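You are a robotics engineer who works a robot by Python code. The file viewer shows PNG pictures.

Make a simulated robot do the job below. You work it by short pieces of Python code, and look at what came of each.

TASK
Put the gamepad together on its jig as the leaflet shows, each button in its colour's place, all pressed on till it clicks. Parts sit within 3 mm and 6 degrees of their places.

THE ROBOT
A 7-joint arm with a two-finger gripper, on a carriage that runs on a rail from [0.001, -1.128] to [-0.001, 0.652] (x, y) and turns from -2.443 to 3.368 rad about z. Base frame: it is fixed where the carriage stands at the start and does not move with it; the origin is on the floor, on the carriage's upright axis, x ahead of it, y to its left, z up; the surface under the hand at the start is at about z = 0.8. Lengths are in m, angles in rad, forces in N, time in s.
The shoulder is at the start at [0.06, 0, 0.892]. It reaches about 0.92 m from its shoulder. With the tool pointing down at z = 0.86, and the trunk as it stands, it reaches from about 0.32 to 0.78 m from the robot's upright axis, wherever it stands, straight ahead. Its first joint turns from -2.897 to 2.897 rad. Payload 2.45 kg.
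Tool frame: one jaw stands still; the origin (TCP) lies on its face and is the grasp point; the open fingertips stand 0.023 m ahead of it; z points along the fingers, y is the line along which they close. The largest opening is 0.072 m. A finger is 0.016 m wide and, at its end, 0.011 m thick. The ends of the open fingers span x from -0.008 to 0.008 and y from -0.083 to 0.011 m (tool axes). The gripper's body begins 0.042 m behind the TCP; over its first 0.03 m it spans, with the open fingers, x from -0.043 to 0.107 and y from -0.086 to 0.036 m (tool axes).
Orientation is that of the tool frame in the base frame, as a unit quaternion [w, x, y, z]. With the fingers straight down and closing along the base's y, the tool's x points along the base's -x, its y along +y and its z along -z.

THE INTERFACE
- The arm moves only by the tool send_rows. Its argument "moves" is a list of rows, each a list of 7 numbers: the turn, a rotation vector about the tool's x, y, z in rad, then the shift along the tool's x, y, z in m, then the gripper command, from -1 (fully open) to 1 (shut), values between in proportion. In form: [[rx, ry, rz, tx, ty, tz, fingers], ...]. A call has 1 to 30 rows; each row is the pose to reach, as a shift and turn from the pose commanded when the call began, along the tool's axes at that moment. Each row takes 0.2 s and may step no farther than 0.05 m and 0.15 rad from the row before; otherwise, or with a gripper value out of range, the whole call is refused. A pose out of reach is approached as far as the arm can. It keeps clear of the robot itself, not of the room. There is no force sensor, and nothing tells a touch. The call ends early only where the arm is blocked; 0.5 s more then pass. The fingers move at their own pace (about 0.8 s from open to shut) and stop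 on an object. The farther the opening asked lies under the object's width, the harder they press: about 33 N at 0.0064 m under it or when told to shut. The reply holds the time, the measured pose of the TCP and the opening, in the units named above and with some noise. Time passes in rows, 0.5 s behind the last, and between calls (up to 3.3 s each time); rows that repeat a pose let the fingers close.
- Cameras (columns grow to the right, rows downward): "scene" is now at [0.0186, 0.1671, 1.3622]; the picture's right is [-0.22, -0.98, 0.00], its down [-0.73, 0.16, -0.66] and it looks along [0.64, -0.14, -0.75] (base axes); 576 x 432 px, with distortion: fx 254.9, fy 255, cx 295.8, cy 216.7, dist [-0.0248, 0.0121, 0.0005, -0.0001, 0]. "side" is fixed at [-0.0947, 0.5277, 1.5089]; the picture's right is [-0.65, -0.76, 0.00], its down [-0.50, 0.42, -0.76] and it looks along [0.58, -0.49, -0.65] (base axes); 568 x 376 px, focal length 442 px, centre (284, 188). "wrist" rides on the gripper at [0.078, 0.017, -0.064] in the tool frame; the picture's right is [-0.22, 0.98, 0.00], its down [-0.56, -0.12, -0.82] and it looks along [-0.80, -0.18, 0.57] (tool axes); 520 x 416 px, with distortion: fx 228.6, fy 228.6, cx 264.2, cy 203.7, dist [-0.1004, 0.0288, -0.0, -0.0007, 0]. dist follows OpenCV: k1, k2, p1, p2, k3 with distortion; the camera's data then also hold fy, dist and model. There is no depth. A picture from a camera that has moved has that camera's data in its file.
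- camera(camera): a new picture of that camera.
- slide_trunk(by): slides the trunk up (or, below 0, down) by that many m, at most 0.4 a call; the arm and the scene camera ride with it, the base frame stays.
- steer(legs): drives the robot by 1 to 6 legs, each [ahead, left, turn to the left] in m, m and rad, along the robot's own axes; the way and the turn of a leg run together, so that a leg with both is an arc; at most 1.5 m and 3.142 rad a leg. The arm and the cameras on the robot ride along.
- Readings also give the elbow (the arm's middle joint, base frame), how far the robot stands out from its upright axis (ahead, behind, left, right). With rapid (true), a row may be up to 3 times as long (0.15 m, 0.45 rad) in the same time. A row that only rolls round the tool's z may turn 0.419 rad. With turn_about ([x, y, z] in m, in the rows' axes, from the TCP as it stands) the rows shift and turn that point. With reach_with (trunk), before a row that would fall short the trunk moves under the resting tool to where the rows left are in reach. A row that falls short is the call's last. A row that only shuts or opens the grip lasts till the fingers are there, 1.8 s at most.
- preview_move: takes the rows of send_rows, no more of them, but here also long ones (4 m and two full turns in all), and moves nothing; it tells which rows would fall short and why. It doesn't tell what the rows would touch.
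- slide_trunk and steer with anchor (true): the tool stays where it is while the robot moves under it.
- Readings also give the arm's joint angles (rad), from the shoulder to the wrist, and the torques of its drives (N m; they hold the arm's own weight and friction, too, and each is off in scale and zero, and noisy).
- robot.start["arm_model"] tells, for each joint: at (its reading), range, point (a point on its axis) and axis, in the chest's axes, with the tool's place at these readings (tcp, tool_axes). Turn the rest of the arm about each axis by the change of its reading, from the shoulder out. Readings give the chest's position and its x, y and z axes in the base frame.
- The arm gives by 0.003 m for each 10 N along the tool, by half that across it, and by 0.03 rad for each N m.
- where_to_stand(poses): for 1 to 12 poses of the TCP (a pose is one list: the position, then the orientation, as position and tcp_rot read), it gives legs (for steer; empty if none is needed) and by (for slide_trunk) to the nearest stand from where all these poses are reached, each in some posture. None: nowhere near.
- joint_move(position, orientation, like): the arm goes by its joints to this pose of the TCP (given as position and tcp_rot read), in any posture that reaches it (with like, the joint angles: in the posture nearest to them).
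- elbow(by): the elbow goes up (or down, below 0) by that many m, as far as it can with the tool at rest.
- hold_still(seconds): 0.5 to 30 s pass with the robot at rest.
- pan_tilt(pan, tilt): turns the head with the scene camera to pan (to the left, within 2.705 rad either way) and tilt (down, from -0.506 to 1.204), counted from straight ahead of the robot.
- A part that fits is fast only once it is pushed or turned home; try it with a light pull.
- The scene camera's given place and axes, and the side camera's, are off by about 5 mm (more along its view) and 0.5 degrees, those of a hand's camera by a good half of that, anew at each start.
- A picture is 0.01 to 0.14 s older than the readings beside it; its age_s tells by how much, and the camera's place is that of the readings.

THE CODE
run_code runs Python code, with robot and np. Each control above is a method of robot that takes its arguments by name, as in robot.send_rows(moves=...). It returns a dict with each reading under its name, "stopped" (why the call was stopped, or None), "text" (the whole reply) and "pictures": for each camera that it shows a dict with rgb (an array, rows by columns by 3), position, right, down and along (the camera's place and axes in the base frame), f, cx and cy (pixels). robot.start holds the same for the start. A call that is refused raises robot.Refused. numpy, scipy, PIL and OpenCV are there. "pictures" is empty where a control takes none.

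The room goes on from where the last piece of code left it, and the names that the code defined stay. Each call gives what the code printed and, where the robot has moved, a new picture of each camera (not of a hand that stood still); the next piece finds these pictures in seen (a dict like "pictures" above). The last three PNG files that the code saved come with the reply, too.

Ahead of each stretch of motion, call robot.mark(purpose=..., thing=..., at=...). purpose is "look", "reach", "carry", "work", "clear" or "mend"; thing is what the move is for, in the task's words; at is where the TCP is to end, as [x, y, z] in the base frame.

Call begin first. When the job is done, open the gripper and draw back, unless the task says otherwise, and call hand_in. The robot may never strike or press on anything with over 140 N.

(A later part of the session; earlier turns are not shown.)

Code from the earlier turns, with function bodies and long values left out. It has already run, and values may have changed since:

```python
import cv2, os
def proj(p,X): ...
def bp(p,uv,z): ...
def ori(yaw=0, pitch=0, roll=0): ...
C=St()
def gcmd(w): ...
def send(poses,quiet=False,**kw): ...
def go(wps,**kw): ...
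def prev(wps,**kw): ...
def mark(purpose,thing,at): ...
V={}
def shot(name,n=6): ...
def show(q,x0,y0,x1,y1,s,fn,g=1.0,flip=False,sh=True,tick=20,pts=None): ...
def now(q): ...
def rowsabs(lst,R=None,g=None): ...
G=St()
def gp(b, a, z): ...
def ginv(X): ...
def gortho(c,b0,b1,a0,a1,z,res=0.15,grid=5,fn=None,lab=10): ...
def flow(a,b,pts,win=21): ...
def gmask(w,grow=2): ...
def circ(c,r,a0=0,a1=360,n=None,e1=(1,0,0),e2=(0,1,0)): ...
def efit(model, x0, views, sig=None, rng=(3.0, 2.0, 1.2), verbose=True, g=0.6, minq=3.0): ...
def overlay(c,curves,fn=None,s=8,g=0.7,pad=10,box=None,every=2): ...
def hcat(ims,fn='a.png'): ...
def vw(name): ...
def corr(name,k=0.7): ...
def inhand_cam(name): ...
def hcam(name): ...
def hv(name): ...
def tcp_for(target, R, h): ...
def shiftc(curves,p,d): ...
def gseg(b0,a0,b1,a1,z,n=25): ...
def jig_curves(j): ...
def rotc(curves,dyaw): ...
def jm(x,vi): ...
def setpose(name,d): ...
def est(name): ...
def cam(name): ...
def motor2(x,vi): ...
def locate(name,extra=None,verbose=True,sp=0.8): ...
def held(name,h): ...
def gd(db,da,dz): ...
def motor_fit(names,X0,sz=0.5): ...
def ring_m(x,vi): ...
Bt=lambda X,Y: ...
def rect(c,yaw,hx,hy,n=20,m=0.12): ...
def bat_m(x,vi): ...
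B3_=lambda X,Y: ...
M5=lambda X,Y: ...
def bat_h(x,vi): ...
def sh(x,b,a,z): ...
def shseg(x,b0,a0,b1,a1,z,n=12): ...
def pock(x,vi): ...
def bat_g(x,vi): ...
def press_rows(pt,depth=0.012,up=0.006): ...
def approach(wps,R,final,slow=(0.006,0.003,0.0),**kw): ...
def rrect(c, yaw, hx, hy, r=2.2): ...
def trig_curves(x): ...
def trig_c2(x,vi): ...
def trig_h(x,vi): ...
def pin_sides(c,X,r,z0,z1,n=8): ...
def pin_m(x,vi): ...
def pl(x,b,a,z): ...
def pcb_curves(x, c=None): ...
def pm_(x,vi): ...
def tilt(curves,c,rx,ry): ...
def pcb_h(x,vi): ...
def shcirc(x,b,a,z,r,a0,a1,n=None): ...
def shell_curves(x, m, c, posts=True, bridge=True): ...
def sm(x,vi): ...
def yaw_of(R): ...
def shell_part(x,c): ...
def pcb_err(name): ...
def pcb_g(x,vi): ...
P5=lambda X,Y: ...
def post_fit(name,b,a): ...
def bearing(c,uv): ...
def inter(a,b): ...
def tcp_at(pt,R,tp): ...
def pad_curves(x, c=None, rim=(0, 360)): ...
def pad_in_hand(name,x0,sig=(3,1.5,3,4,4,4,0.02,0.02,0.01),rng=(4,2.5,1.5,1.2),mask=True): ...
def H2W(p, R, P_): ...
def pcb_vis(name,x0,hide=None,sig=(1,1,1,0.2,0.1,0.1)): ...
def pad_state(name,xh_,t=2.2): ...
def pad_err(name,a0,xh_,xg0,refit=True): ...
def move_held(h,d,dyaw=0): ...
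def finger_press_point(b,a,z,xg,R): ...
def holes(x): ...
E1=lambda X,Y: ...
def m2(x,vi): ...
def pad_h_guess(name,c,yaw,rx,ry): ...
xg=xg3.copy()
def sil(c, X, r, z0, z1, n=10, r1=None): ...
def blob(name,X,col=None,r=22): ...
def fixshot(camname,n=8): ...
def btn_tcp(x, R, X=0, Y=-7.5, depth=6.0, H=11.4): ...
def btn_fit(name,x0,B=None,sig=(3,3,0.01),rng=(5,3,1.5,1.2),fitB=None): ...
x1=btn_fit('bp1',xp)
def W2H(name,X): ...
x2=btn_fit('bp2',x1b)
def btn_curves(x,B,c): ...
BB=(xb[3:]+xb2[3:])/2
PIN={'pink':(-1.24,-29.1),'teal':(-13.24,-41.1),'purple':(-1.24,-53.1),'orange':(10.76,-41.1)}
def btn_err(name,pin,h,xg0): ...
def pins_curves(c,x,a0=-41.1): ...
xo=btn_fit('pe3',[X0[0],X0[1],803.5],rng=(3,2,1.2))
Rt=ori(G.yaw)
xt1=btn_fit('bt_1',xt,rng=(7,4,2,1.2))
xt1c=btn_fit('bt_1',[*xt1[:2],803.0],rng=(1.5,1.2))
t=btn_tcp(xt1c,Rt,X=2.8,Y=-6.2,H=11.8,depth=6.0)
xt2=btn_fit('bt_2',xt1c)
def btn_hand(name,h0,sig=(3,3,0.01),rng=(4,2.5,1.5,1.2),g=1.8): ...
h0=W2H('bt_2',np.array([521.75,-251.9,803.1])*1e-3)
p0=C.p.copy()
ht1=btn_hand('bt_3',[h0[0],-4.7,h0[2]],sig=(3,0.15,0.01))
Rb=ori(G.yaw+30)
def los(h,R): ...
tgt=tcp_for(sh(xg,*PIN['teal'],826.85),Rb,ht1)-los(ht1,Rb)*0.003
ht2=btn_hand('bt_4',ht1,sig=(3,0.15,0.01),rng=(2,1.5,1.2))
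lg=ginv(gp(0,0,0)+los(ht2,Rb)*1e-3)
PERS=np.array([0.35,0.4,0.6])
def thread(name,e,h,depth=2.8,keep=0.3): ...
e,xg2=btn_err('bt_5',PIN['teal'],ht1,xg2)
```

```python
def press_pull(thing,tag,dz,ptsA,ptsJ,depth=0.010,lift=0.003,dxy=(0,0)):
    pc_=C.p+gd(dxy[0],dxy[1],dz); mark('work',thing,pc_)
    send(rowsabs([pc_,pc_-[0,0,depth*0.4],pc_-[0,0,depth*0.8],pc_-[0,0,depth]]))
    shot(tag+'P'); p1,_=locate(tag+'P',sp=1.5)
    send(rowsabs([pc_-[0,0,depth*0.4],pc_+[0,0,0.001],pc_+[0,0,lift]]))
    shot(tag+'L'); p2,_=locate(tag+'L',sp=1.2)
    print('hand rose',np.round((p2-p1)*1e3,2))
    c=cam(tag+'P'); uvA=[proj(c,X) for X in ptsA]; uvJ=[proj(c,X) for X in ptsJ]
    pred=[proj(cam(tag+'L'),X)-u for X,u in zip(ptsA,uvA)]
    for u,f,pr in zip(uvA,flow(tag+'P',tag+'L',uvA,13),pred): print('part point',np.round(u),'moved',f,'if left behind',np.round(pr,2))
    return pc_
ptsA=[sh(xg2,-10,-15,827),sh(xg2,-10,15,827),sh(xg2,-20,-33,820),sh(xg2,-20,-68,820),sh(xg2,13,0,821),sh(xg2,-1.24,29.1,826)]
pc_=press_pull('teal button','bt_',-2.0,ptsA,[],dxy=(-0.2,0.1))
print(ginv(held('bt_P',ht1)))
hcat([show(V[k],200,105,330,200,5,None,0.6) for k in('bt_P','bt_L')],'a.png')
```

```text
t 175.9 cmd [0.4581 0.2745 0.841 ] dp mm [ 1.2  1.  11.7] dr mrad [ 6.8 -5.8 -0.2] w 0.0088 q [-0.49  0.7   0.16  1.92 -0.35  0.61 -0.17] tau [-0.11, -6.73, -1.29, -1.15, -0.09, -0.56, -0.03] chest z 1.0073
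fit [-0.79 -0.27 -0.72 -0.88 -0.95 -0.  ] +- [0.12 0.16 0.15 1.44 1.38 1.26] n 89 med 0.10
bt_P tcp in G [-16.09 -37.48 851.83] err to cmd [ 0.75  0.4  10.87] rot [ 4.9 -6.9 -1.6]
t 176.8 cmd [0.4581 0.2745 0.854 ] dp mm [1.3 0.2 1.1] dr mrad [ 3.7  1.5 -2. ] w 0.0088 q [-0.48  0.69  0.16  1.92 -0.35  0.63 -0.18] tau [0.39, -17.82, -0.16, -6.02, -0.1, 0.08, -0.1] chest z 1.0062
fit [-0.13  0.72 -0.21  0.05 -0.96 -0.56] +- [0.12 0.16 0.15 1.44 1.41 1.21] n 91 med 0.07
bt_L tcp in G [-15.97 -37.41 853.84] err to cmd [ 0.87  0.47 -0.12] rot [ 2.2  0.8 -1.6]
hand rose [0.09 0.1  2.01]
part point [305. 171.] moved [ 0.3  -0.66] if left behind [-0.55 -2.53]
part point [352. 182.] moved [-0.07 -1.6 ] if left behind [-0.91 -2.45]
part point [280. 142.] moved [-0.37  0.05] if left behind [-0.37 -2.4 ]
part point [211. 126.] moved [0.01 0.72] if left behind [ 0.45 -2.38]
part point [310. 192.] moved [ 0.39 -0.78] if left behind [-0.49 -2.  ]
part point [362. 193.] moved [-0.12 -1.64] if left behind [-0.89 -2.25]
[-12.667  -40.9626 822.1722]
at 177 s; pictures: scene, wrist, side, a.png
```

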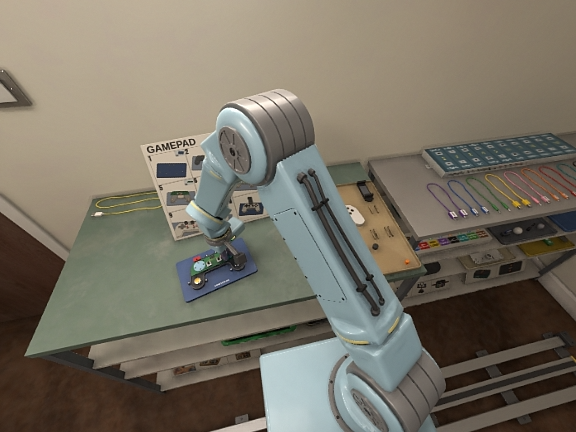

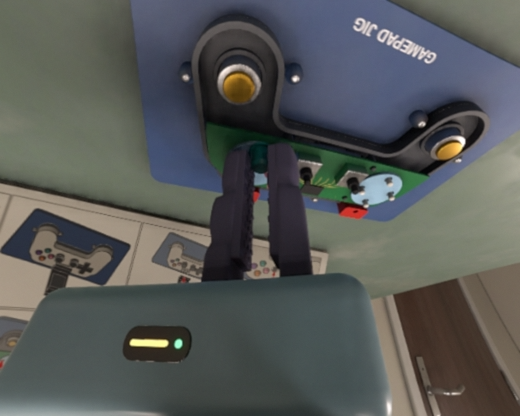

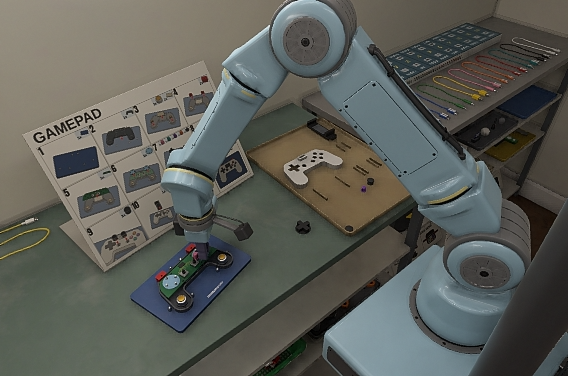

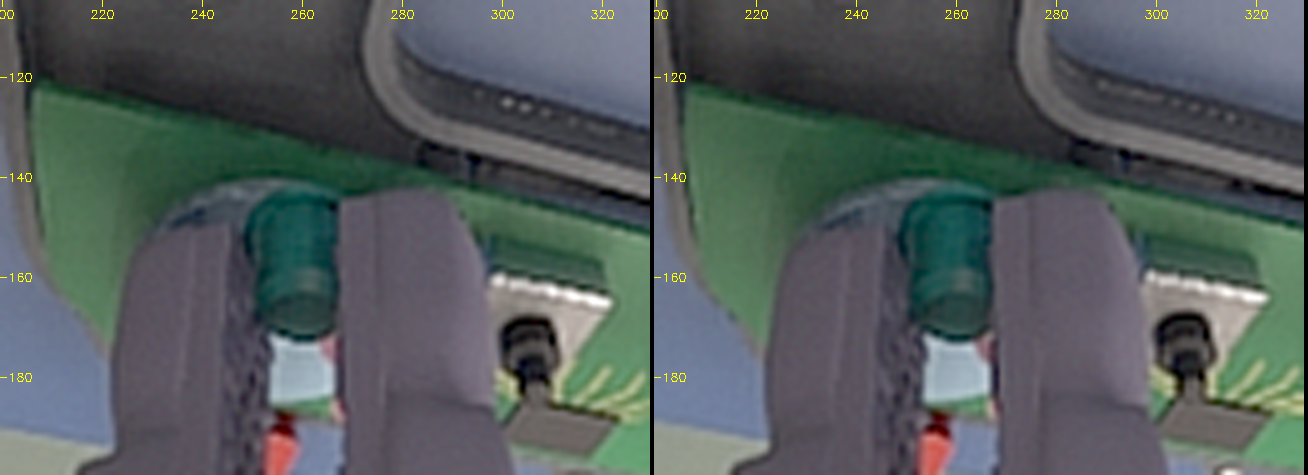

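```python
def release_go(thing,pc_,nxt,t,R,g,via,wrel=0.015,up=0.024,hover=0.010):
    mark('clear',thing,pc_+[0,0,up])
    p=pc_+[0,0,0.0008]
    send(rowsabs([p,[*p,gcmd(wrel)]]),quiet=True)
    mark('reach',nxt,t); Yv=C.R[:,1]
    go([(p+Yv*0.001+[0,0,up],None,None),(t+via,R,g),(t+[0,0,hover],R,None)],blend=0.012)
def btn_fit(name,x0,sig=(3,3,0.01),rng=(5,3,1.5,1.2),g=1.8):
    c=cam(name); return efit(lambda x,vi:btn_curves(x,BB,c),x0[:3],[vw(name)],sig=sig,rng=rng,g=g,minq=1.0)
xu=np.array([404.3,-144.5,803.1]); Rt=ori(85); t=btn_tcp(xu,Rt,X=3.0,Y=-8,H=11.8)
release_go('teal button',pc_,'purple button',t,Rt,gcmd(0.019),[0,0.04,0.045])
shot('bu1'); now(V['bu1'])
xu1=btn_fit('bu1',xu,rng=(7,4,2,1.2)); print('in hand',W2H('bu1',xu1*1e-3))
xu1b=btn_fit('bu1',xu1,sig=(3,3,3),rng=(1.5,1.2),g=2.2)
overlay(cam('bu1'),btn_curves(xu1,BB,cam('bu1')),'a.png',s=12,pad=20,every=1)
```

```text
t 180.3 cmd [ 0.3961 -0.1468  0.8431] dp mm [-0.3 -1.4  1.8] dr mrad [ 4.2 -1.6 -1.8] w 0.0187 q [ 0.67  0.58  0.3   2.32 -0.66  0.35 -1.43] tau [-0.01, -14.66, 0.5, -3.29, -0.06, -0.22, -0.04] chest z 1.0064
picture reading dp [-0.3 -2.1  0.1] dr [ 1.9  0.2 -4.1]
fit [ 405.04 -144.8   803.1 ] +- [0.1  0.13 0.01] n 55 med 0.23
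in hand [  3.7176  -8.8055 -40.3627]
fit [ 405.28 -144.06  802.23] +- [0.37 0.94 1.16] n 51 med 0.17
at 180 s; pictures: scene, wrist, side, a.png
```

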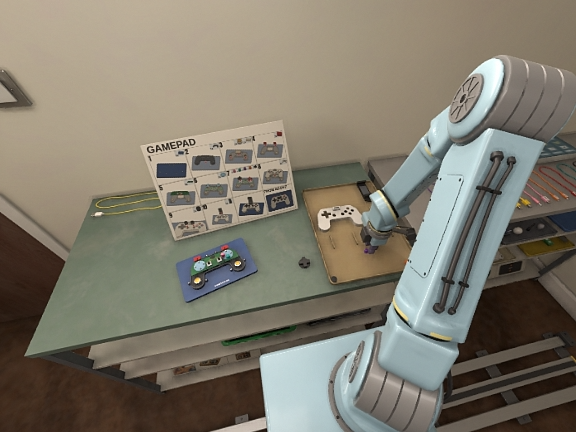

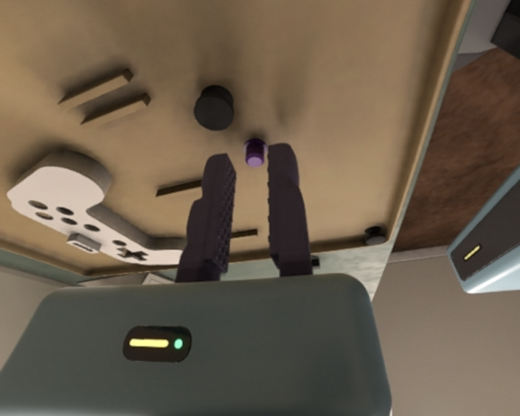

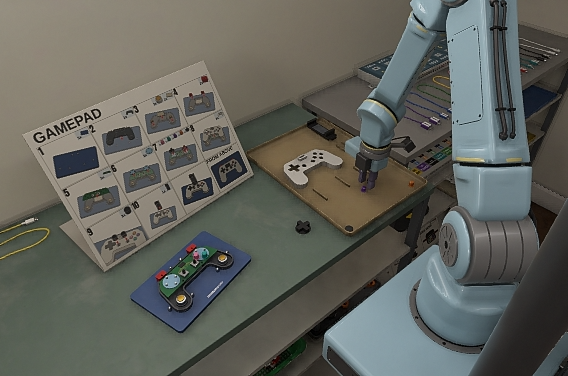

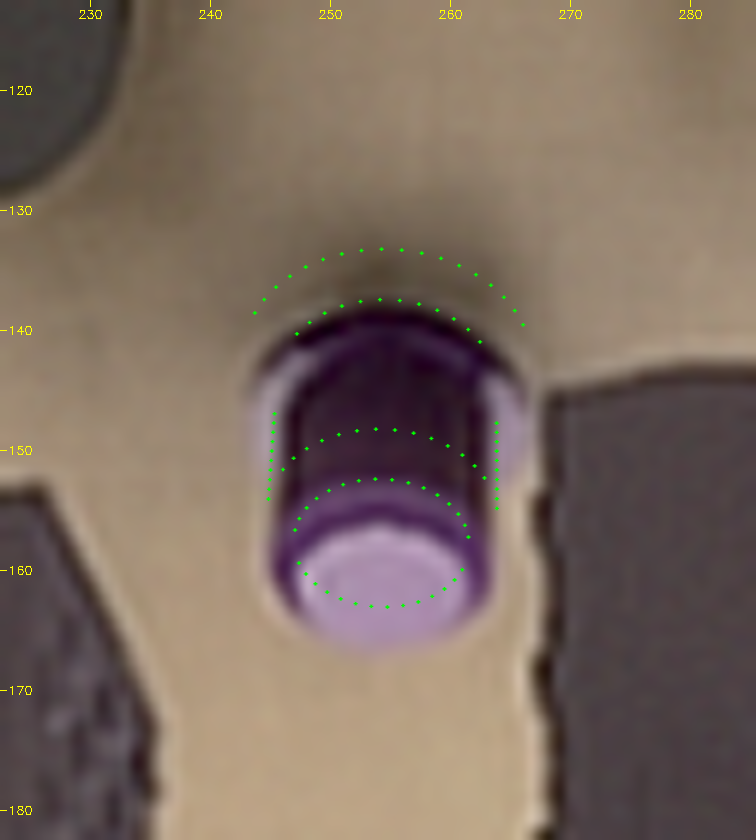

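```python
X0=bp(cam('bu1'),np.array([254.3,161.6]),0.8031+0.0118)*1e3
xu1=btn_fit('bu1',[X0[0],X0[1],803.1],rng=(2,1.5,1.2)); print('in hand',W2H('bu1',xu1*1e-3))
xu1b=btn_fit('bu1',xu1,sig=(3,3,3),rng=(1.5,1.2),g=2.2)
t=btn_tcp(xu1,Rt,X=3.2,Y=-6.2,H=11.8,depth=6.0)
send(rowsabs([t+[0,0,0.005],t+[0,0,0.001],t]))
shot('bu2'); now(V['bu2'])
xu2=btn_fit('bu2',xu1,rng=(3,2,1.2)); print('in hand',W2H('bu2',xu2*1e-3))
xu2b=btn_fit('bu2',xu2,sig=(3,3,3),rng=(1.5,1.2),g=2.2); print('in hand by size',W2H('bu2',xu2b*1e-3))
hcat([overlay(cam(n),btn_curves(x_,BB,cam(n)),None,s=10,pad=12,every=1) for n,x_ in(('bu1',xu1),('bu2',xu2))],'a.png')
```

```text
fit [ 406.06 -141.99  803.1 ] +- [0.07 0.08 0.01] n 85 med 0.09
in hand [  6.6024  -9.5777 -40.3693]
fit [ 405.85 -142.53  803.79] +- [0.3  0.76 0.9 ] n 80 med 0.11
t 181.3 cmd [ 0.3996 -0.1446  0.8331] dp mm [-0.  -0.6  0.2] dr mrad [ 1.4 -1.5 -4.7] w 0.0187 q [ 0.62  0.61  0.27  2.32 -0.67  0.32 -1.39] tau [0.16, -14.12, 0.5, -3.38, -0.04, -0.14, -0.03] chest z 1.0064
picture reading dp [-0.8 -0.3 -0.9] dr [ 0.1  0.1 -3.5]
fit [ 405.76 -142.66  803.1 ] +- [0.09 0.09 0.01] n 58 med 0.11
in hand [  2.7256  -6.2006 -29.7314]
fit [ 405.69 -142.92  803.42] +- [0.44 1.02 1.07] n 55 med 0.10
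in hand by size [  2.4645  -6.1487 -29.4112]
at 181 s; pictures: scene, wrist, side, a.png
```

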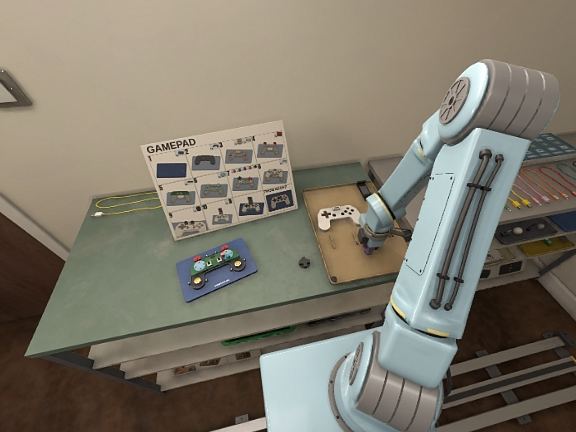

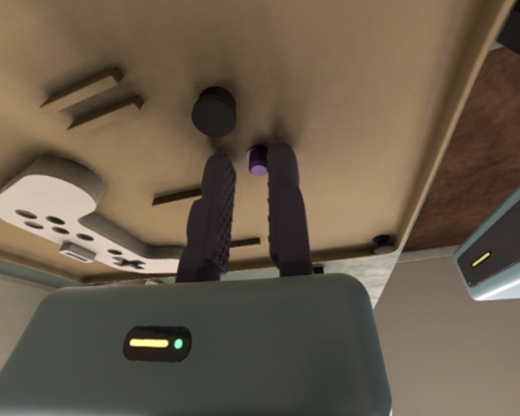

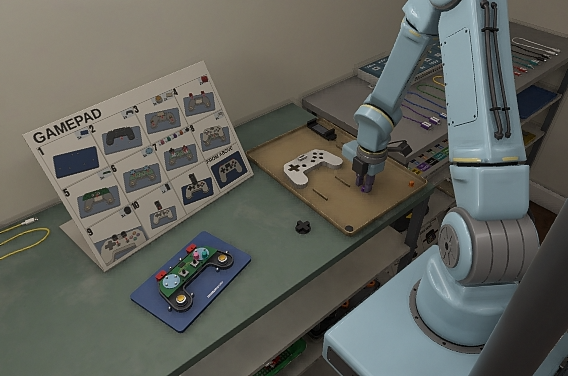

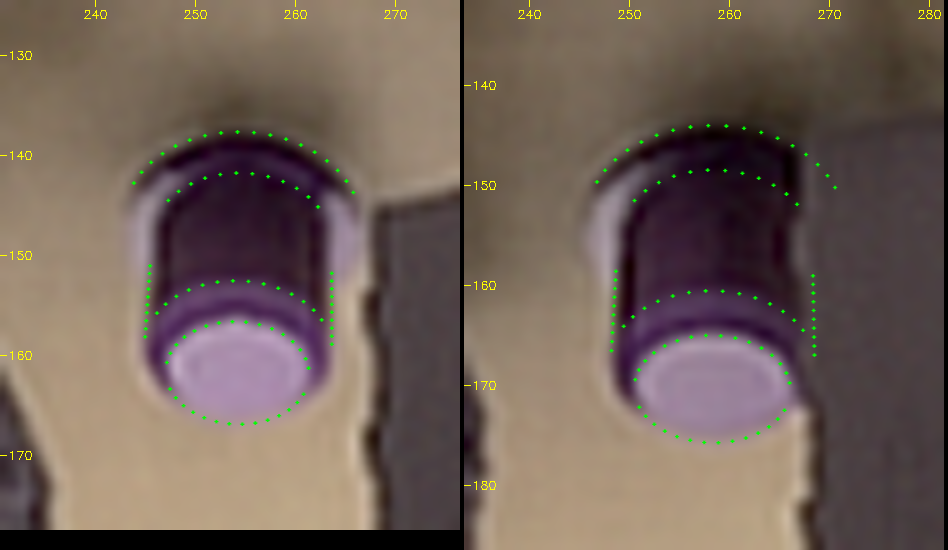

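```python
def grab_carry(thing,tag,h0,pin,Rb,xg0,via=(-6,-12,24)):
    p0=C.p.copy()
    send(rowsabs([[*p0,gcmd(0.012)],[*p0,1.0]]),quiet=True)
    shot(tag+'3')
    h=btn_hand(tag+'3',[h0[0],-4.7,h0[2]],sig=(3,0.15,0.01),rng=(2.5,1.5,1.2))
    assert abs(h[0]-h0[0])<1.5 and 0.0075<V[tag+'3']['w']<0.0105
    tgt=tcp_for(sh(xg0,*pin,826.85),Rb,h)-los(h,Rb)*0.003-gd(*PERS)
    mark('carry',thing,tcp_for(sh(xg0,*pin,822.5),Rb,h))
    send(approach([(C.p+[0,0.003,0.04],None,None),(tgt+gd(*via),Rb,None)],Rb,tgt,slow=(0.004,0.0)))
    shot(tag+'4')
    h2=btn_hand(tag+'4',h,sig=(3,0.15,0.01),rng=(2,1.5,1.2))
    e,x=btn_err(tag+'4',pin,h,xg0)
    lg=ginv(gp(0,0,0)+los(h,Rb)*1e-3); print('error at the tip height',e+lg*e[2])
    overlay(cam(tag+'4'),pins_curves(cam(tag+'4'),x),'a.png',s=9,pad=25,every=1)
    return h,e,x
hu,e,xg2=grab_carry('purple button','bu',[2.6,-6.2,-29.6],PIN['purple'],ori(G.yaw+90),xg2)
```

```text
fit [  2.59  -4.71 -29.6 ] +- [0.13 0.14 0.01] n 26 med 0.10
t 185.4 cmd [0.4734 0.2573 0.8588] dp mm [0.3 1.1 0.5] dr mrad [-2.4 -3.2  0.8] w 0.0089 q [-0.25  0.73  0.43  1.91 -0.7   0.71 -1.02] tau [0.42, -18.06, 1.99, -5.47, -0.11, -0.13, -0.01] chest z 1.0064
fit [  2.63  -4.7  -29.6 ] +- [0.15 0.14 0.01] n 26 med 0.13
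fit [  0.18   0.29  -0.31 819.92   0.    -0.  ] +- [0.2  0.79 0.21 0.2  0.1  0.1 ] n 11 med 0.10
part - pin tip [ 0.02 -2.14  1.94] cmd err [ 0.63  1.1  -0.46]
error at the tip height [ 0.4408 -0.4012  0.    ]
at 185 s; pictures: scene, wrist, side, a.png
```

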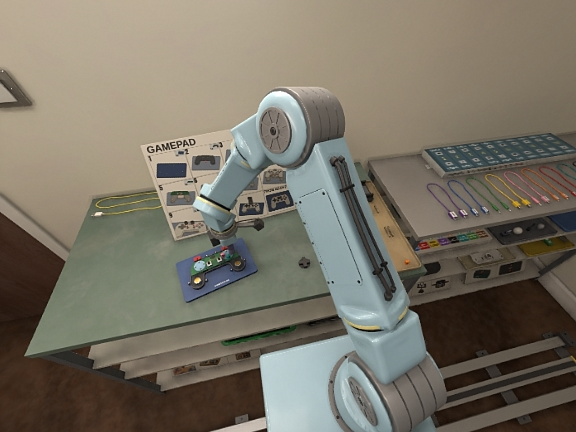

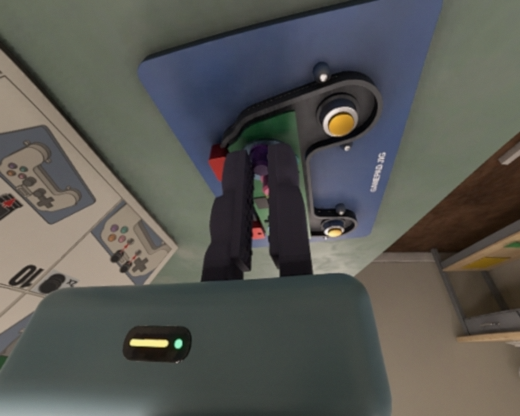

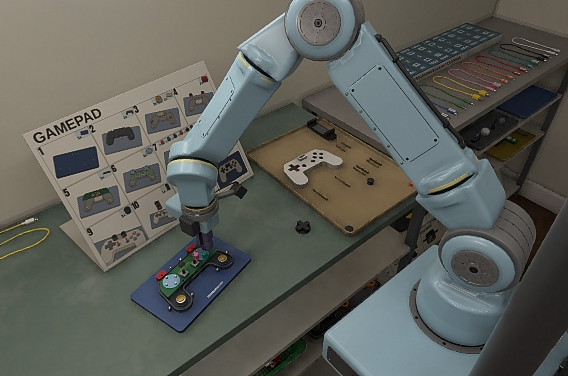

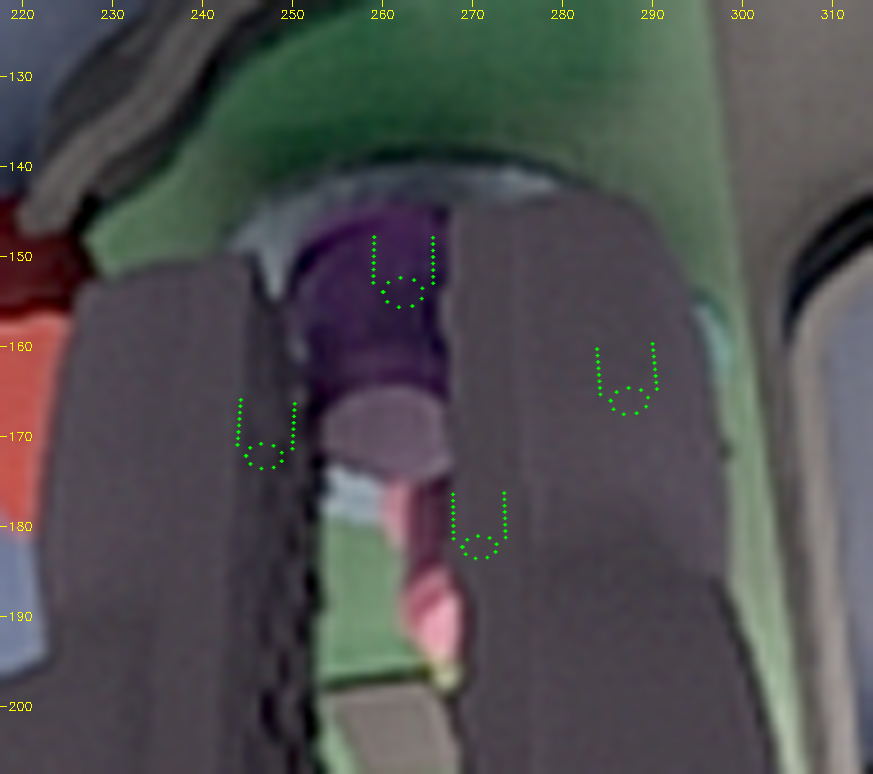

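```python
hcat([gortho(cam('bp4'),-35,30,-85,-30,0.8199,res=0.1),gortho(cam('bu4'),-35,30,-85,-30,0.8199,res=0.1)],'a.png')
overlay(cam('bu4'),pcb_g(xg2,0),'b.png',s=5,pad=20,every=1)
```

```text
at 185 s; pictures: a.png, b.png
```

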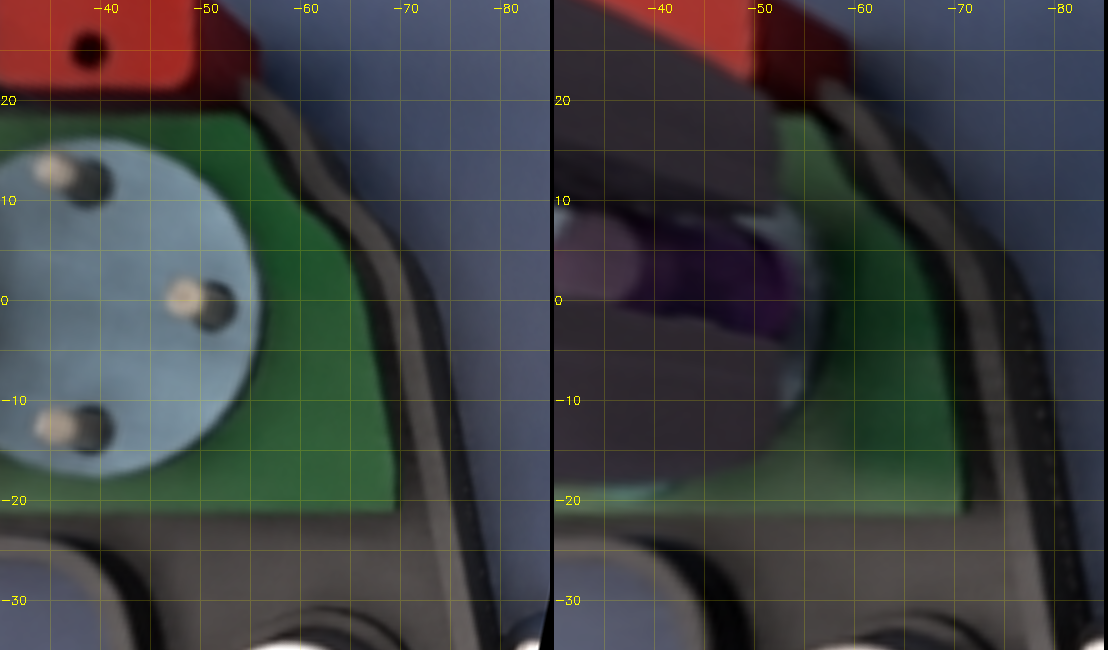

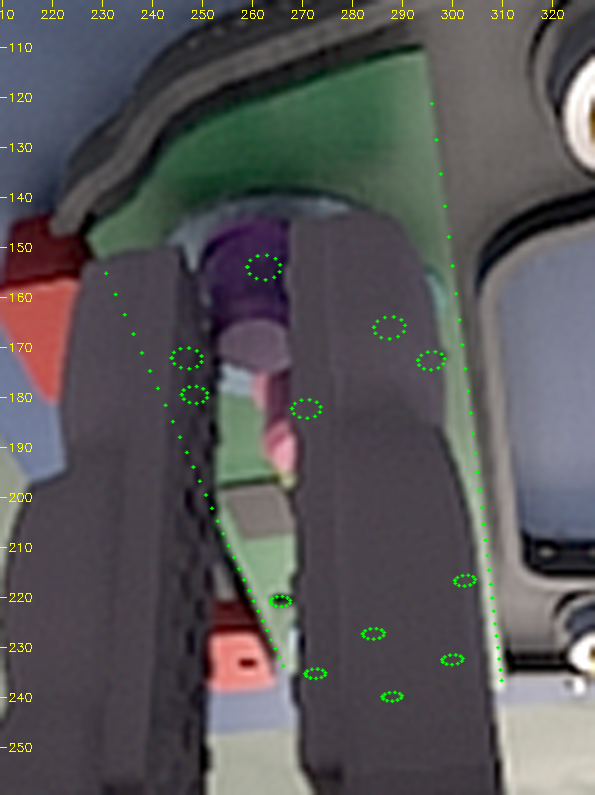

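```python
locate('bp4',sp=1.2,verbose=False); xr=pcb_vis('bp4',[-0.12,0.64,0.22,819.9,0,0])
def end_curves(x,P_):
    # P_: a of the end edge at given b's, pad centre b,a
    bs=np.array([-20,-15,-2,3.]); a_=np.array(P_[:4])
    cs=[np.array([sh(x,b,a,819.9) for b,a in np.linspace([bs[i],a_[i]],[bs[i+1],a_[i+1]],n)]) for i,n in((0,6),(1,14),(2,6))]
    cs.append(np.array([sh(x,b,a,819.9) for b,a in np.linspace([10.5,P_[4]],[17.5,P_[5]],8)]))
    c0=sh(x,P_[6],P_[7],822.0); cs.append(circ(c0,0.0165,G.yaw-90-50,G.yaw-90+50,24)); cs.append(circ(c0-[0,0,0.0021],0.0165,G.yaw-90-30,G.yaw-90+30,14))
    return cs
EP=efit(lambda P_,vi:end_curves(xr,P_),[-69.9,-69.6,-67.5,-66.3,-60,-55.3,-1.2,-41.2],[vw('bp4')],sig=[1]*8,rng=(2,1.5,1.2),g=1.0)
def pcb_vis2(name,x0,hide=None,rng=(3,2,1.5,1.2)):
    m=gmask(V[name]['w'],1).astype(np.uint8)
    if hide is not None: cv2.fillConvexPoly(m,cv2.convexHull(np.round(hide).astype(np.int32)),1); m=cv2.dilate(m,np.ones((3,3)))
    return efit(lambda x,vi:pcb_g(x,vi)+end_curves(x,EP),x0,[(cam(name),m>0)],sig=(1,1,1,0.01,0.01,0.01),rng=rng,g=1.0)
hide=proj(hcam('bu4'),np.vstack(btn_curves(hu,BB,hcam('bu4'))))
xg2=pcb_vis2('bu4',[0.1,-0.4,0,819.9,0,0],hide)
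e=ginv(held('bu4',hu))-ginv(sh(xg2,*PIN['purple'],826.85)); lg=ginv(gp(0,0,0)+los(hu,C.R)*1e-3); print(e,e+lg*e[2])
hcat([overlay(cam(n),end_curves(x_,EP),None,s=7,pad=10,every=1) for n,x_ in(('bp4',xr),('bu4',xg2))],'a.png')
```

```text
fit [ -0.14   0.65   0.23 819.96  -0.01   0.  ] +- [0.06 0.15 0.09 0.17 0.09 0.1 ] n 98 med 0.14
fit [-70.   -69.69 -67.3  -65.95 -59.54 -55.65  -1.15 -41.1 ] +- [0.18 0.1  0.11 0.21 0.27 0.24 0.12 0.07] n 58 med 0.05
fit [ -0.1   -0.73  -0.03 819.9    0.    -0.  ] +- [0.08 0.07 0.12 0.01 0.01 0.01] n 98 med 0.13
[ 0.0568 -1.1156  1.9415] [0.4754 0.6224 0.    ]
at 185 s; pictures: a.png
```

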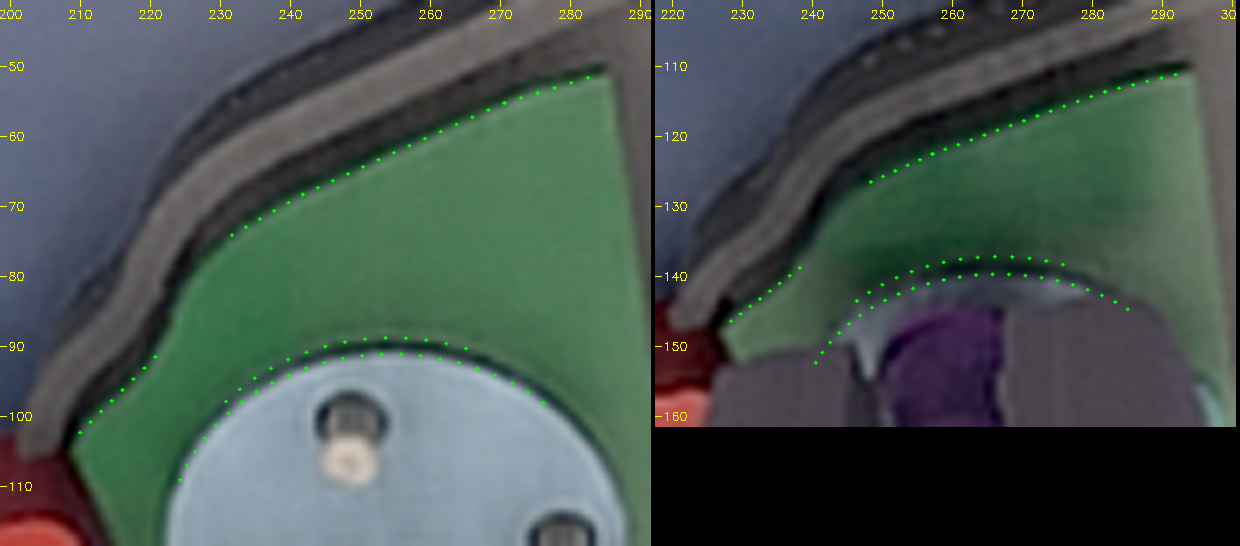

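```python
def btn_err(name,pin,h,xg0):
    locate(name,sp=1.2,verbose=False)
    hc=hcam(name); hide=proj(hc,np.vstack(btn_curves(h,BB,hc)))
    x=pcb_vis2(name,[*xg0[:3],819.9,0,0],hide)
    e=ginv(held(name,h))-ginv(sh(x,*pin,826.85))
    print('part - pin tip',np.round(e,2),'cmd err',np.round(ginv(est(name)[0])-ginv(C.p),2)); return e,x
thread('bu4',e,hu,keep=0.5)
shot('bu5')
h5=btn_hand('bu5',hu,sig=(3,0.15,0.01),rng=(2,1.5,1.2))
e,xg2=btn_err('bu5',PIN['purple'],hu,xg2)
hcat([show(V[k],215,115,305,200,5,None,0.6) for k in('bu4','bu5')],'a.png')
```

```text
t 186.5 cmd [0.4731 0.2588 0.8536] dp mm [ 0.2 -0.1 -0.2] dr mrad [-0.8 -4.4 -0.4] w 0.0089 q [-0.25  0.74  0.43  1.91 -0.7   0.7  -1.  ] tau [1.83, -16.99, 1.91, -4.76, -0.03, 0.05, -0.15] chest z 1.0064
fit [  2.53  -4.73 -29.6 ] +- [0.15 0.14 0.01] n 33 med 0.16
fit [ -0.14  -1.27  -0.59 819.9    0.    -0.  ] +- [0.11 0.09 0.16 0.01 0.01 0.01] n 68 med 0.14
part - pin tip [-0.06  0.13 -2.46] cmd err [-0.14  0.33  0.4 ]
at 187 s; pictures: scene, wrist, side, a.png
```

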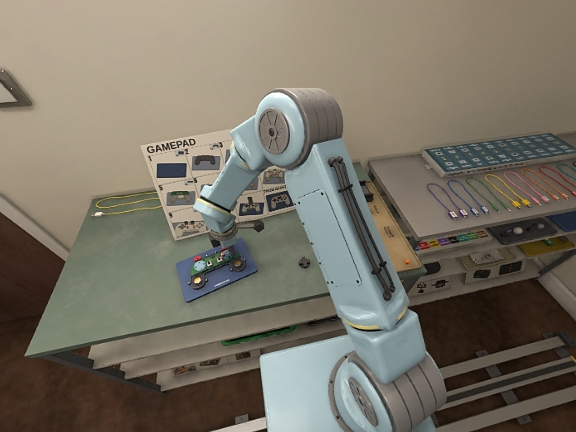

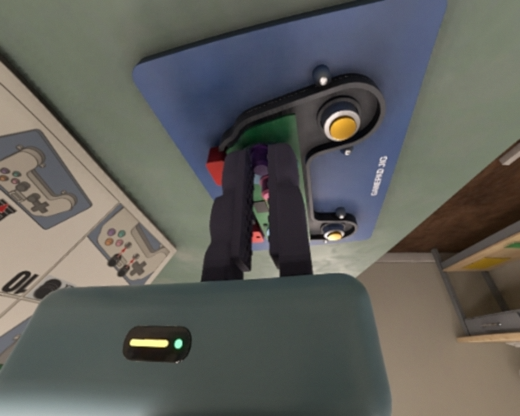

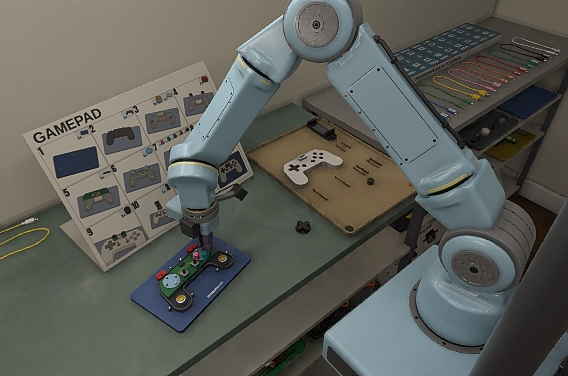

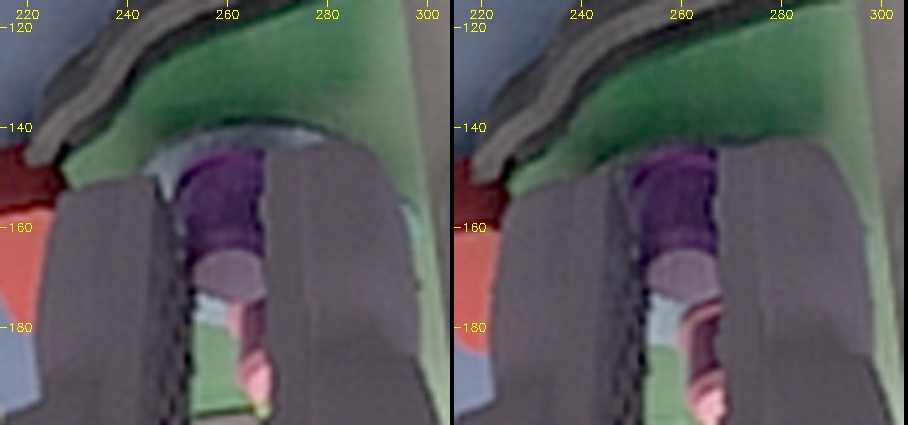

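```python
ptsA=[sh(xg2,-20,-68,820),sh(xg2,3,-66,820),sh(xg2,18,-55,820),sh(xg2,21,-51,823),sh(xg2,-1.24,-29.1,833)]
pc_=press_pull('purple button','bu',-2.4,ptsA,[],dxy=(0.1,0.7))
print(ginv(held('buP',hu))); btn_err('buP',PIN['purple'],hu,xg2+[0,0.5,0,0,0,0])
hcat([show(V[k],200,105,330,200,5,None,0.6) for k in('buP','buL')],'a.png')
```

```text
t 187.4 cmd [0.473  0.2595 0.8412] dp mm [ 0.3 -0.3  9.8] dr mrad [ 1.1 -8.4 -3.2] w 0.0089 q [-0.26  0.74  0.42  1.91 -0.7   0.69 -1.  ] tau [-1.3, -7.58, 0.36, -2.3, -0.06, -0.81, -0.06] chest z 1.0064
fit [ 0.26  0.63  0.39  0.33  0.03 -0.56] +- [0.17 0.08 0.1  1.39 1.78 0.94] n 104 med 0.06
buP tcp in G [ -6.7  -56.3  851.79] err to cmd [-0.18  0.08 10.61] rot [-0.2 -8.5 -2.1]
t 188.3 cmd [0.473  0.2595 0.8542] dp mm [ 1.   1.7 -0.6] dr mrad [-4. -2. -2.] w 0.0089 q [-0.26  0.74  0.43  1.91 -0.7   0.7  -1.  ] tau [-0.08, -17.79, 2.42, -5.74, -0.08, -0.02, -0.13] chest z 1.0058
fit [-0.2  -1.08  1.2   0.77  0.52  0.11] +- [0.17 0.08 0.1  1.33 1.79 0.98] n 105 med 0.07
buL tcp in G [ -6.22 -55.52 853.75] err to cmd [ 0.3   0.86 -0.42] rot [-3.  -3.  -1.6]
hand rose [0.25 0.88 1.97]
part point [294. 120.] moved [-0.3  -0.08] if left behind [ 0.07 -4.01]
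part point [247. 132.] moved [ 0.09 -0.08] if left behind [ 0.34 -3.75]
part point [226. 153.] moved [-0.    0.03] if left behind [ 0.36 -3.4 ]
part point [223. 163.] moved [ 0.03 -0.01] if left behind [ 0.38 -3.38]
part point [270. 196.] moved [ 0.14 -0.36] if left behind [ 0.29 -3.47]
[ -1.7398 -53.7943 822.2184]
fit [ -0.3   -1.41  -0.44 819.9    0.    -0.  ] +- [0.09 0.09 0.15 0.01 0.01 0.01] n 70 med 0.14
part - pin tip [ 0.21  0.71 -4.63] cmd err [-0.18  0.08 -2.4 ]
at 188 s; pictures: scene, wrist, side, a.png
```

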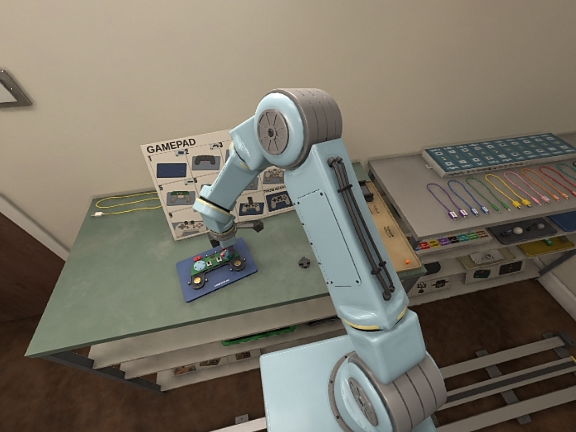

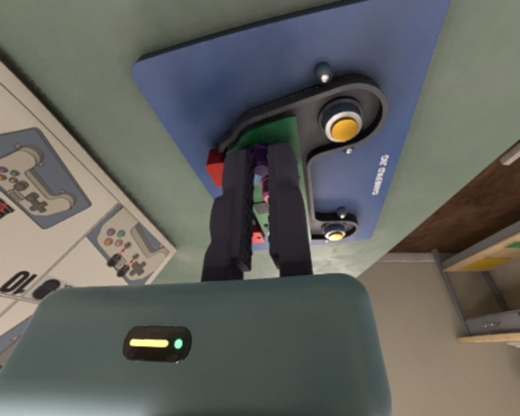

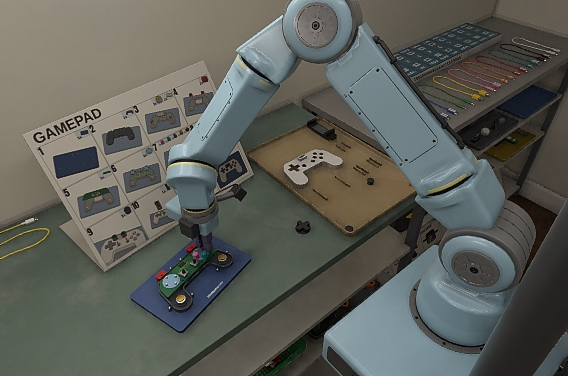

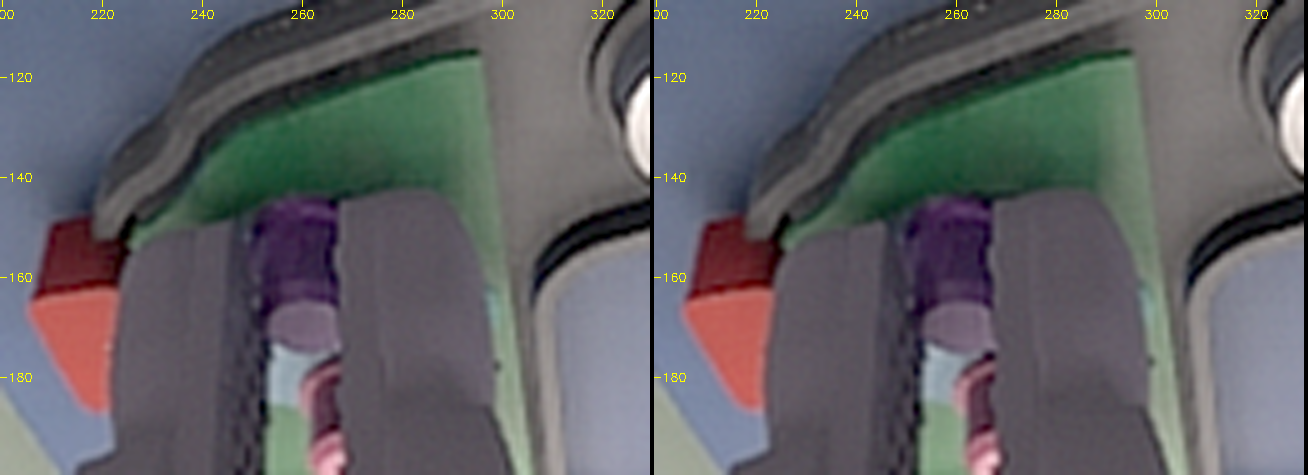

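```python
Rt=ori(8); t=btn_tcp(xo,Rt,X=-3.0,Y=-8,H=11.4)
prev([(C.p+[0,0,0.02],None,None),(t+[0,0.04,0.045],Rt,None),(t,Rt,None)])
release_go('purple button',pc_,'orange button',t,Rt,gcmd(0.019),[0.005,0.04,0.045])
shot('bo1'); now(V['bo1'])
def colour_top(name,X,rgb,r=22):
    c=cam(name); u,v=proj(c,np.array(X)*1e-3+[0,0,0.006]).round().astype(int); im=c['rgb'][v-r:v+r,u-r:u+r].astype(float); ch=im/im.sum(-1,keepdims=True)
    t_=np.array(rgb,float)/sum(rgb); m=np.linalg.norm(ch-t_,axis=-1)<0.12; vv,uu=np.nonzero(m); return bp(c,np.array([uu.mean()+u-r,vv.mean()+v-r]),X[2]*1e-3+0.0052)*1e3
X0=colour_top('bo1',xo,(160,70,15)); print(X0)
xo1=btn_fit('bo1',[X0[0],X0[1],803.1],rng=(2,1.5,1.2)); print('in hand',W2H('bo1',xo1*1e-3))
xo1b=btn_fit('bo1',xo1,sig=(3,3,3),rng=(1.5,1.2),g=2.2)
overlay(cam('bo1'),btn_curves(xo1,BB,cam('bo1')),'a.png',s=12,pad=20,every=1)
```

```text
16 every row is in reach
t 192.7 cmd [ 0.3444 -0.239   0.8431] dp mm [ 2.7 -1.   1.7] dr mrad [ 2.3 -3.9  2.6] w 0.0189 q [ 0.77  0.56  0.09  2.3  -0.25  0.32 -0.75] tau [0.12, -14.56, -1.09, -3.33, -0.04, -0.13, -0.02] chest z 1.006
picture reading dp [ 2.8 -0.3  2.2] dr [1.6 0.8 1.7]
[ 341.797  -247.1056  808.6997]
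fit [ 342.18 -247.03  803.1 ] +- [0.15 0.12 0.01] n 31 med 0.22
in hand [ -6.0653  -6.7419 -41.9882]
fit [ 343.22 -247.29  801.54] +- [1.3  0.28 1.91] n 31 med 0.24
at 193 s; pictures: scene, wrist, side, a.png
```

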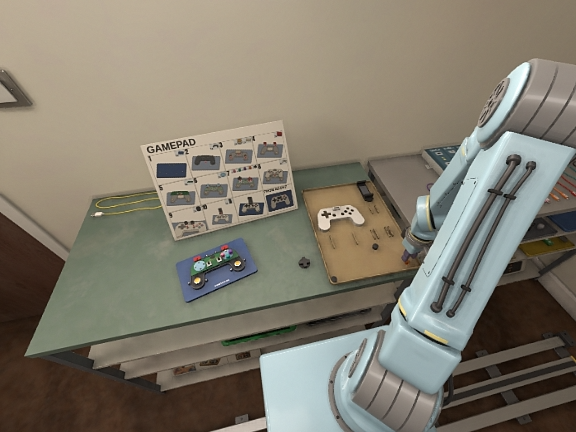

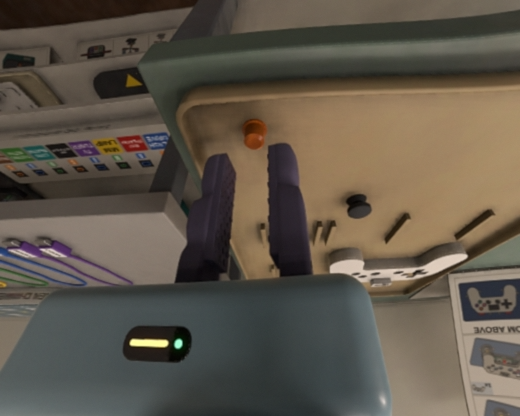

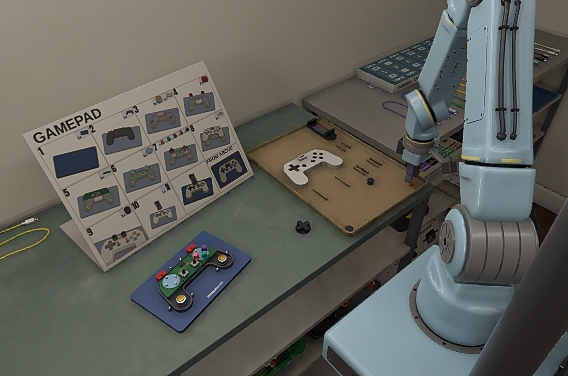

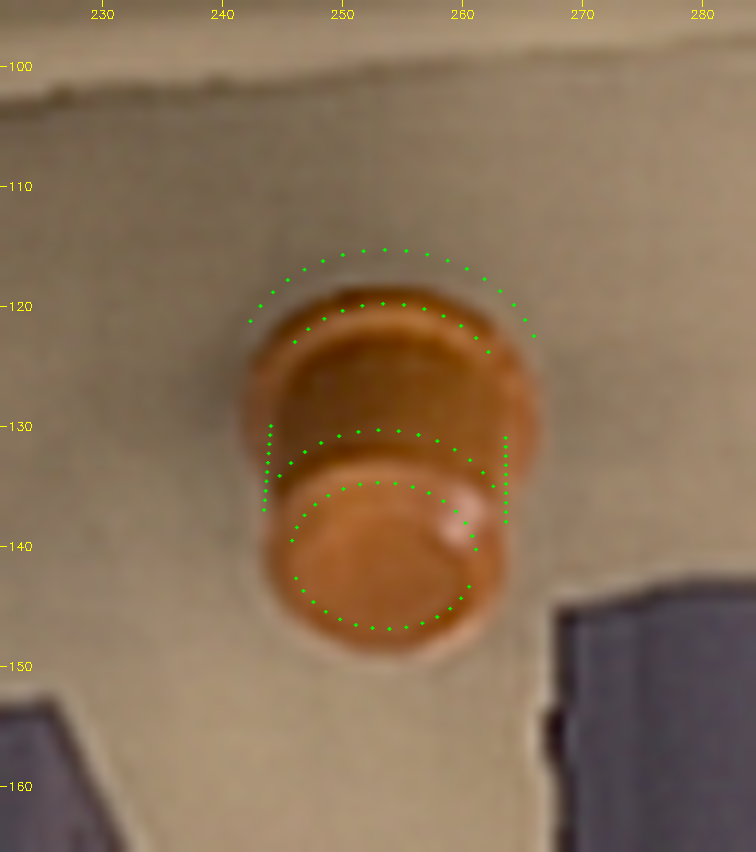

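```python
X0=bp(cam('bo1'),np.array([253.4,143.2]),0.8031+0.0118)*1e3
xo1=btn_fit('bo1',[X0[0],X0[1],803.1],rng=(1.5,1.2)); print('in hand',W2H('bo1',xo1*1e-3))
xo1b=btn_fit('bo1',xo1,sig=(3,3,3),rng=(1.5,1.2),g=2.2)
t=btn_tcp(xo1,Rt,X=-3.0,Y=-6.3,H=11.8,depth=6.0)
send(rowsabs([t+[0,0,0.005],t+[0,0,0.001],t]))
shot('bo2'); now(V['bo2'])
xo2=btn_fit('bo2',xo1,rng=(3,2,1.2)); print('in hand',W2H('bo2',xo2*1e-3))
xo2b=btn_fit('bo2',xo2,sig=(3,3,3),rng=(1.5,1.2),g=2.2); print('in hand by size',W2H('bo2',xo2b*1e-3))
hcat([overlay(cam(n),btn_curves(x_,BB,cam(n)),None,s=10,pad=12,every=1) for n,x_ in(('bo1',xo1),('bo2',xo2))],'a.png')
```

```text
fit [ 343.72 -247.31  803.1 ] +- [0.07 0.07 0.01] n 89 med 0.15
in hand [ -4.5752  -7.2381 -41.9892]
fit [ 343.76 -247.33  803.04] +- [0.62 0.13 0.81] n 84 med 0.16
t 193.4 cmd [ 0.3458 -0.2407  0.8331] dp mm [ 1.4 -0.1  1.6] dr mrad [ 0.1 -2.   2.6] w 0.0189 q [ 0.76  0.6   0.08  2.3  -0.25  0.29 -0.74] tau [0.04, -14.93, -0.75, -2.96, 0.04, -0.13, -0.03] chest z 1.006
picture reading dp [ 1.  -1.4  1.2] dr [-0.1  0.2  1.4]
fit [ 342.63 -248.04  803.1 ] +- [0.09 0.1  0.01] n 75 med 0.24
in hand [ -4.7157  -6.244  -30.723 ]
fit [ 343.12 -248.11  802.49] +- [0.75 0.17 0.84] n 72 med 0.24
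in hand by size [ -4.2346  -6.3849 -31.3356]
at 193 s; pictures: scene, wrist, side, a.png
```

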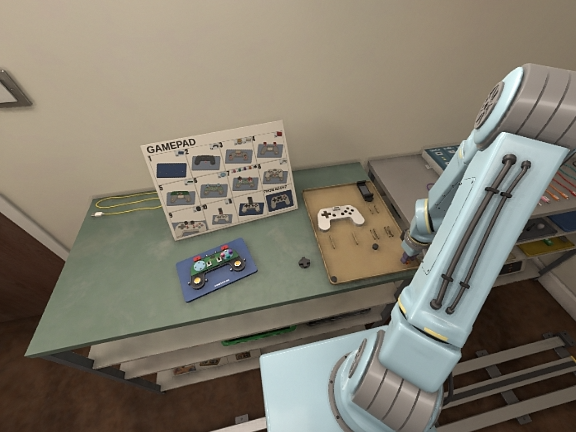

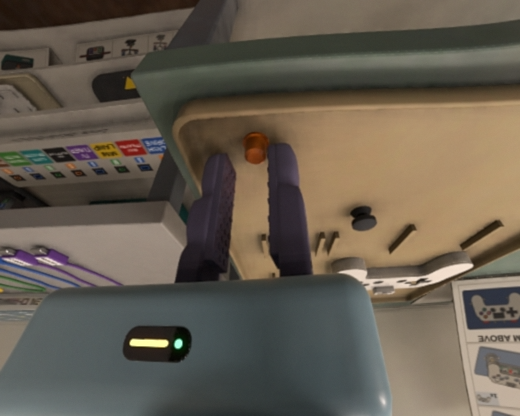

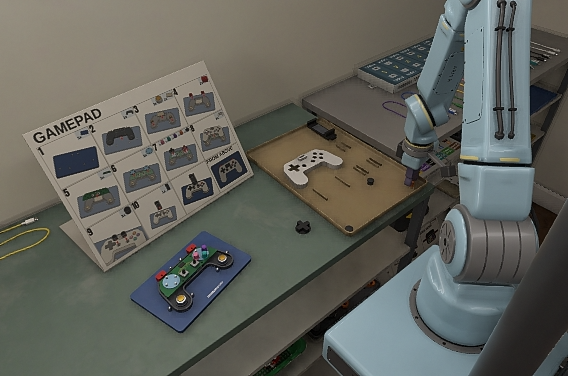

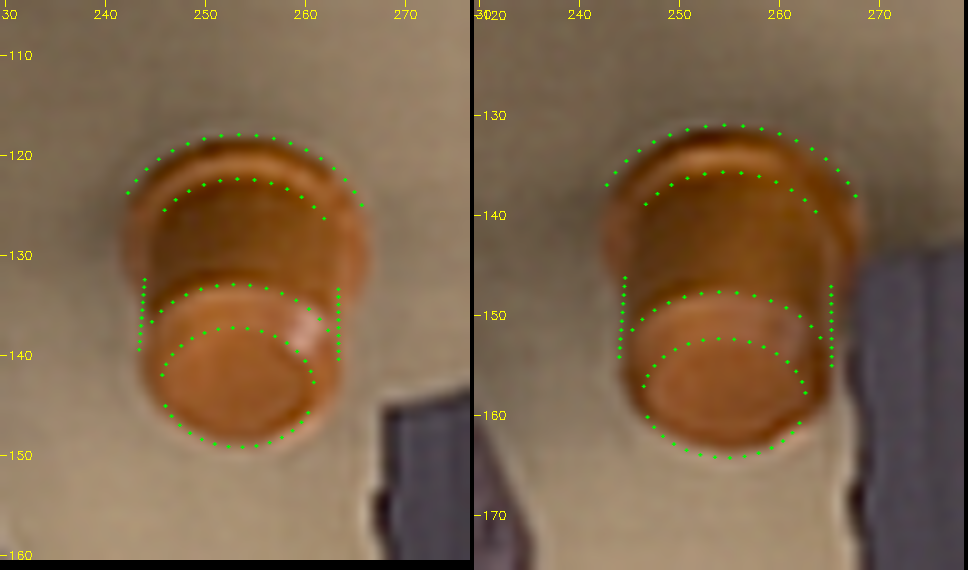

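```python
p0=C.p+H2W(0,C.R,[-0.0013,0,-0.001])
send(rowsabs([[*p0,gcmd(0.016)],[*p0,gcmd(0.012)],[*p0,1.0]]))
shot('bo3'); now(V['bo3'])
hz=W2H('bo3',np.array([343.0,-247.7,802.9])*1e-3); print(hz)
ho=btn_hand('bo3',[hz[0],-4.7,hz[2]],sig=(3,0.15,0.01),rng=(2.5,1.5,1.2))
overlay(hcam('bo3'),btn_curves(ho,BB,hcam('bo3')),'a.png',s=12,pad=15,every=1)
```

```text
t 194.4 cmd [ 0.3445 -0.2408  0.8321] dp mm [ 1.1 -0.3  0.5] dr mrad [ 0.3 -4.   2.6] w 0.0092 q [ 0.77  0.6   0.08  2.3  -0.25  0.28 -0.74] tau [0.58, -14.65, -0.77, -3.44, -0.02, -0.02, -0.08] chest z 1.006
picture reading dp [ 1.2 -1.1  1.1] dr [1.5 0.5 0.2]
[ -3.0666  -6.0938 -29.6711]
fit [ -2.8   -4.79 -29.67] +- [0.09 0.11 0.01] n 55 med 0.12
at 194 s; pictures: scene, wrist, side, a.png
```

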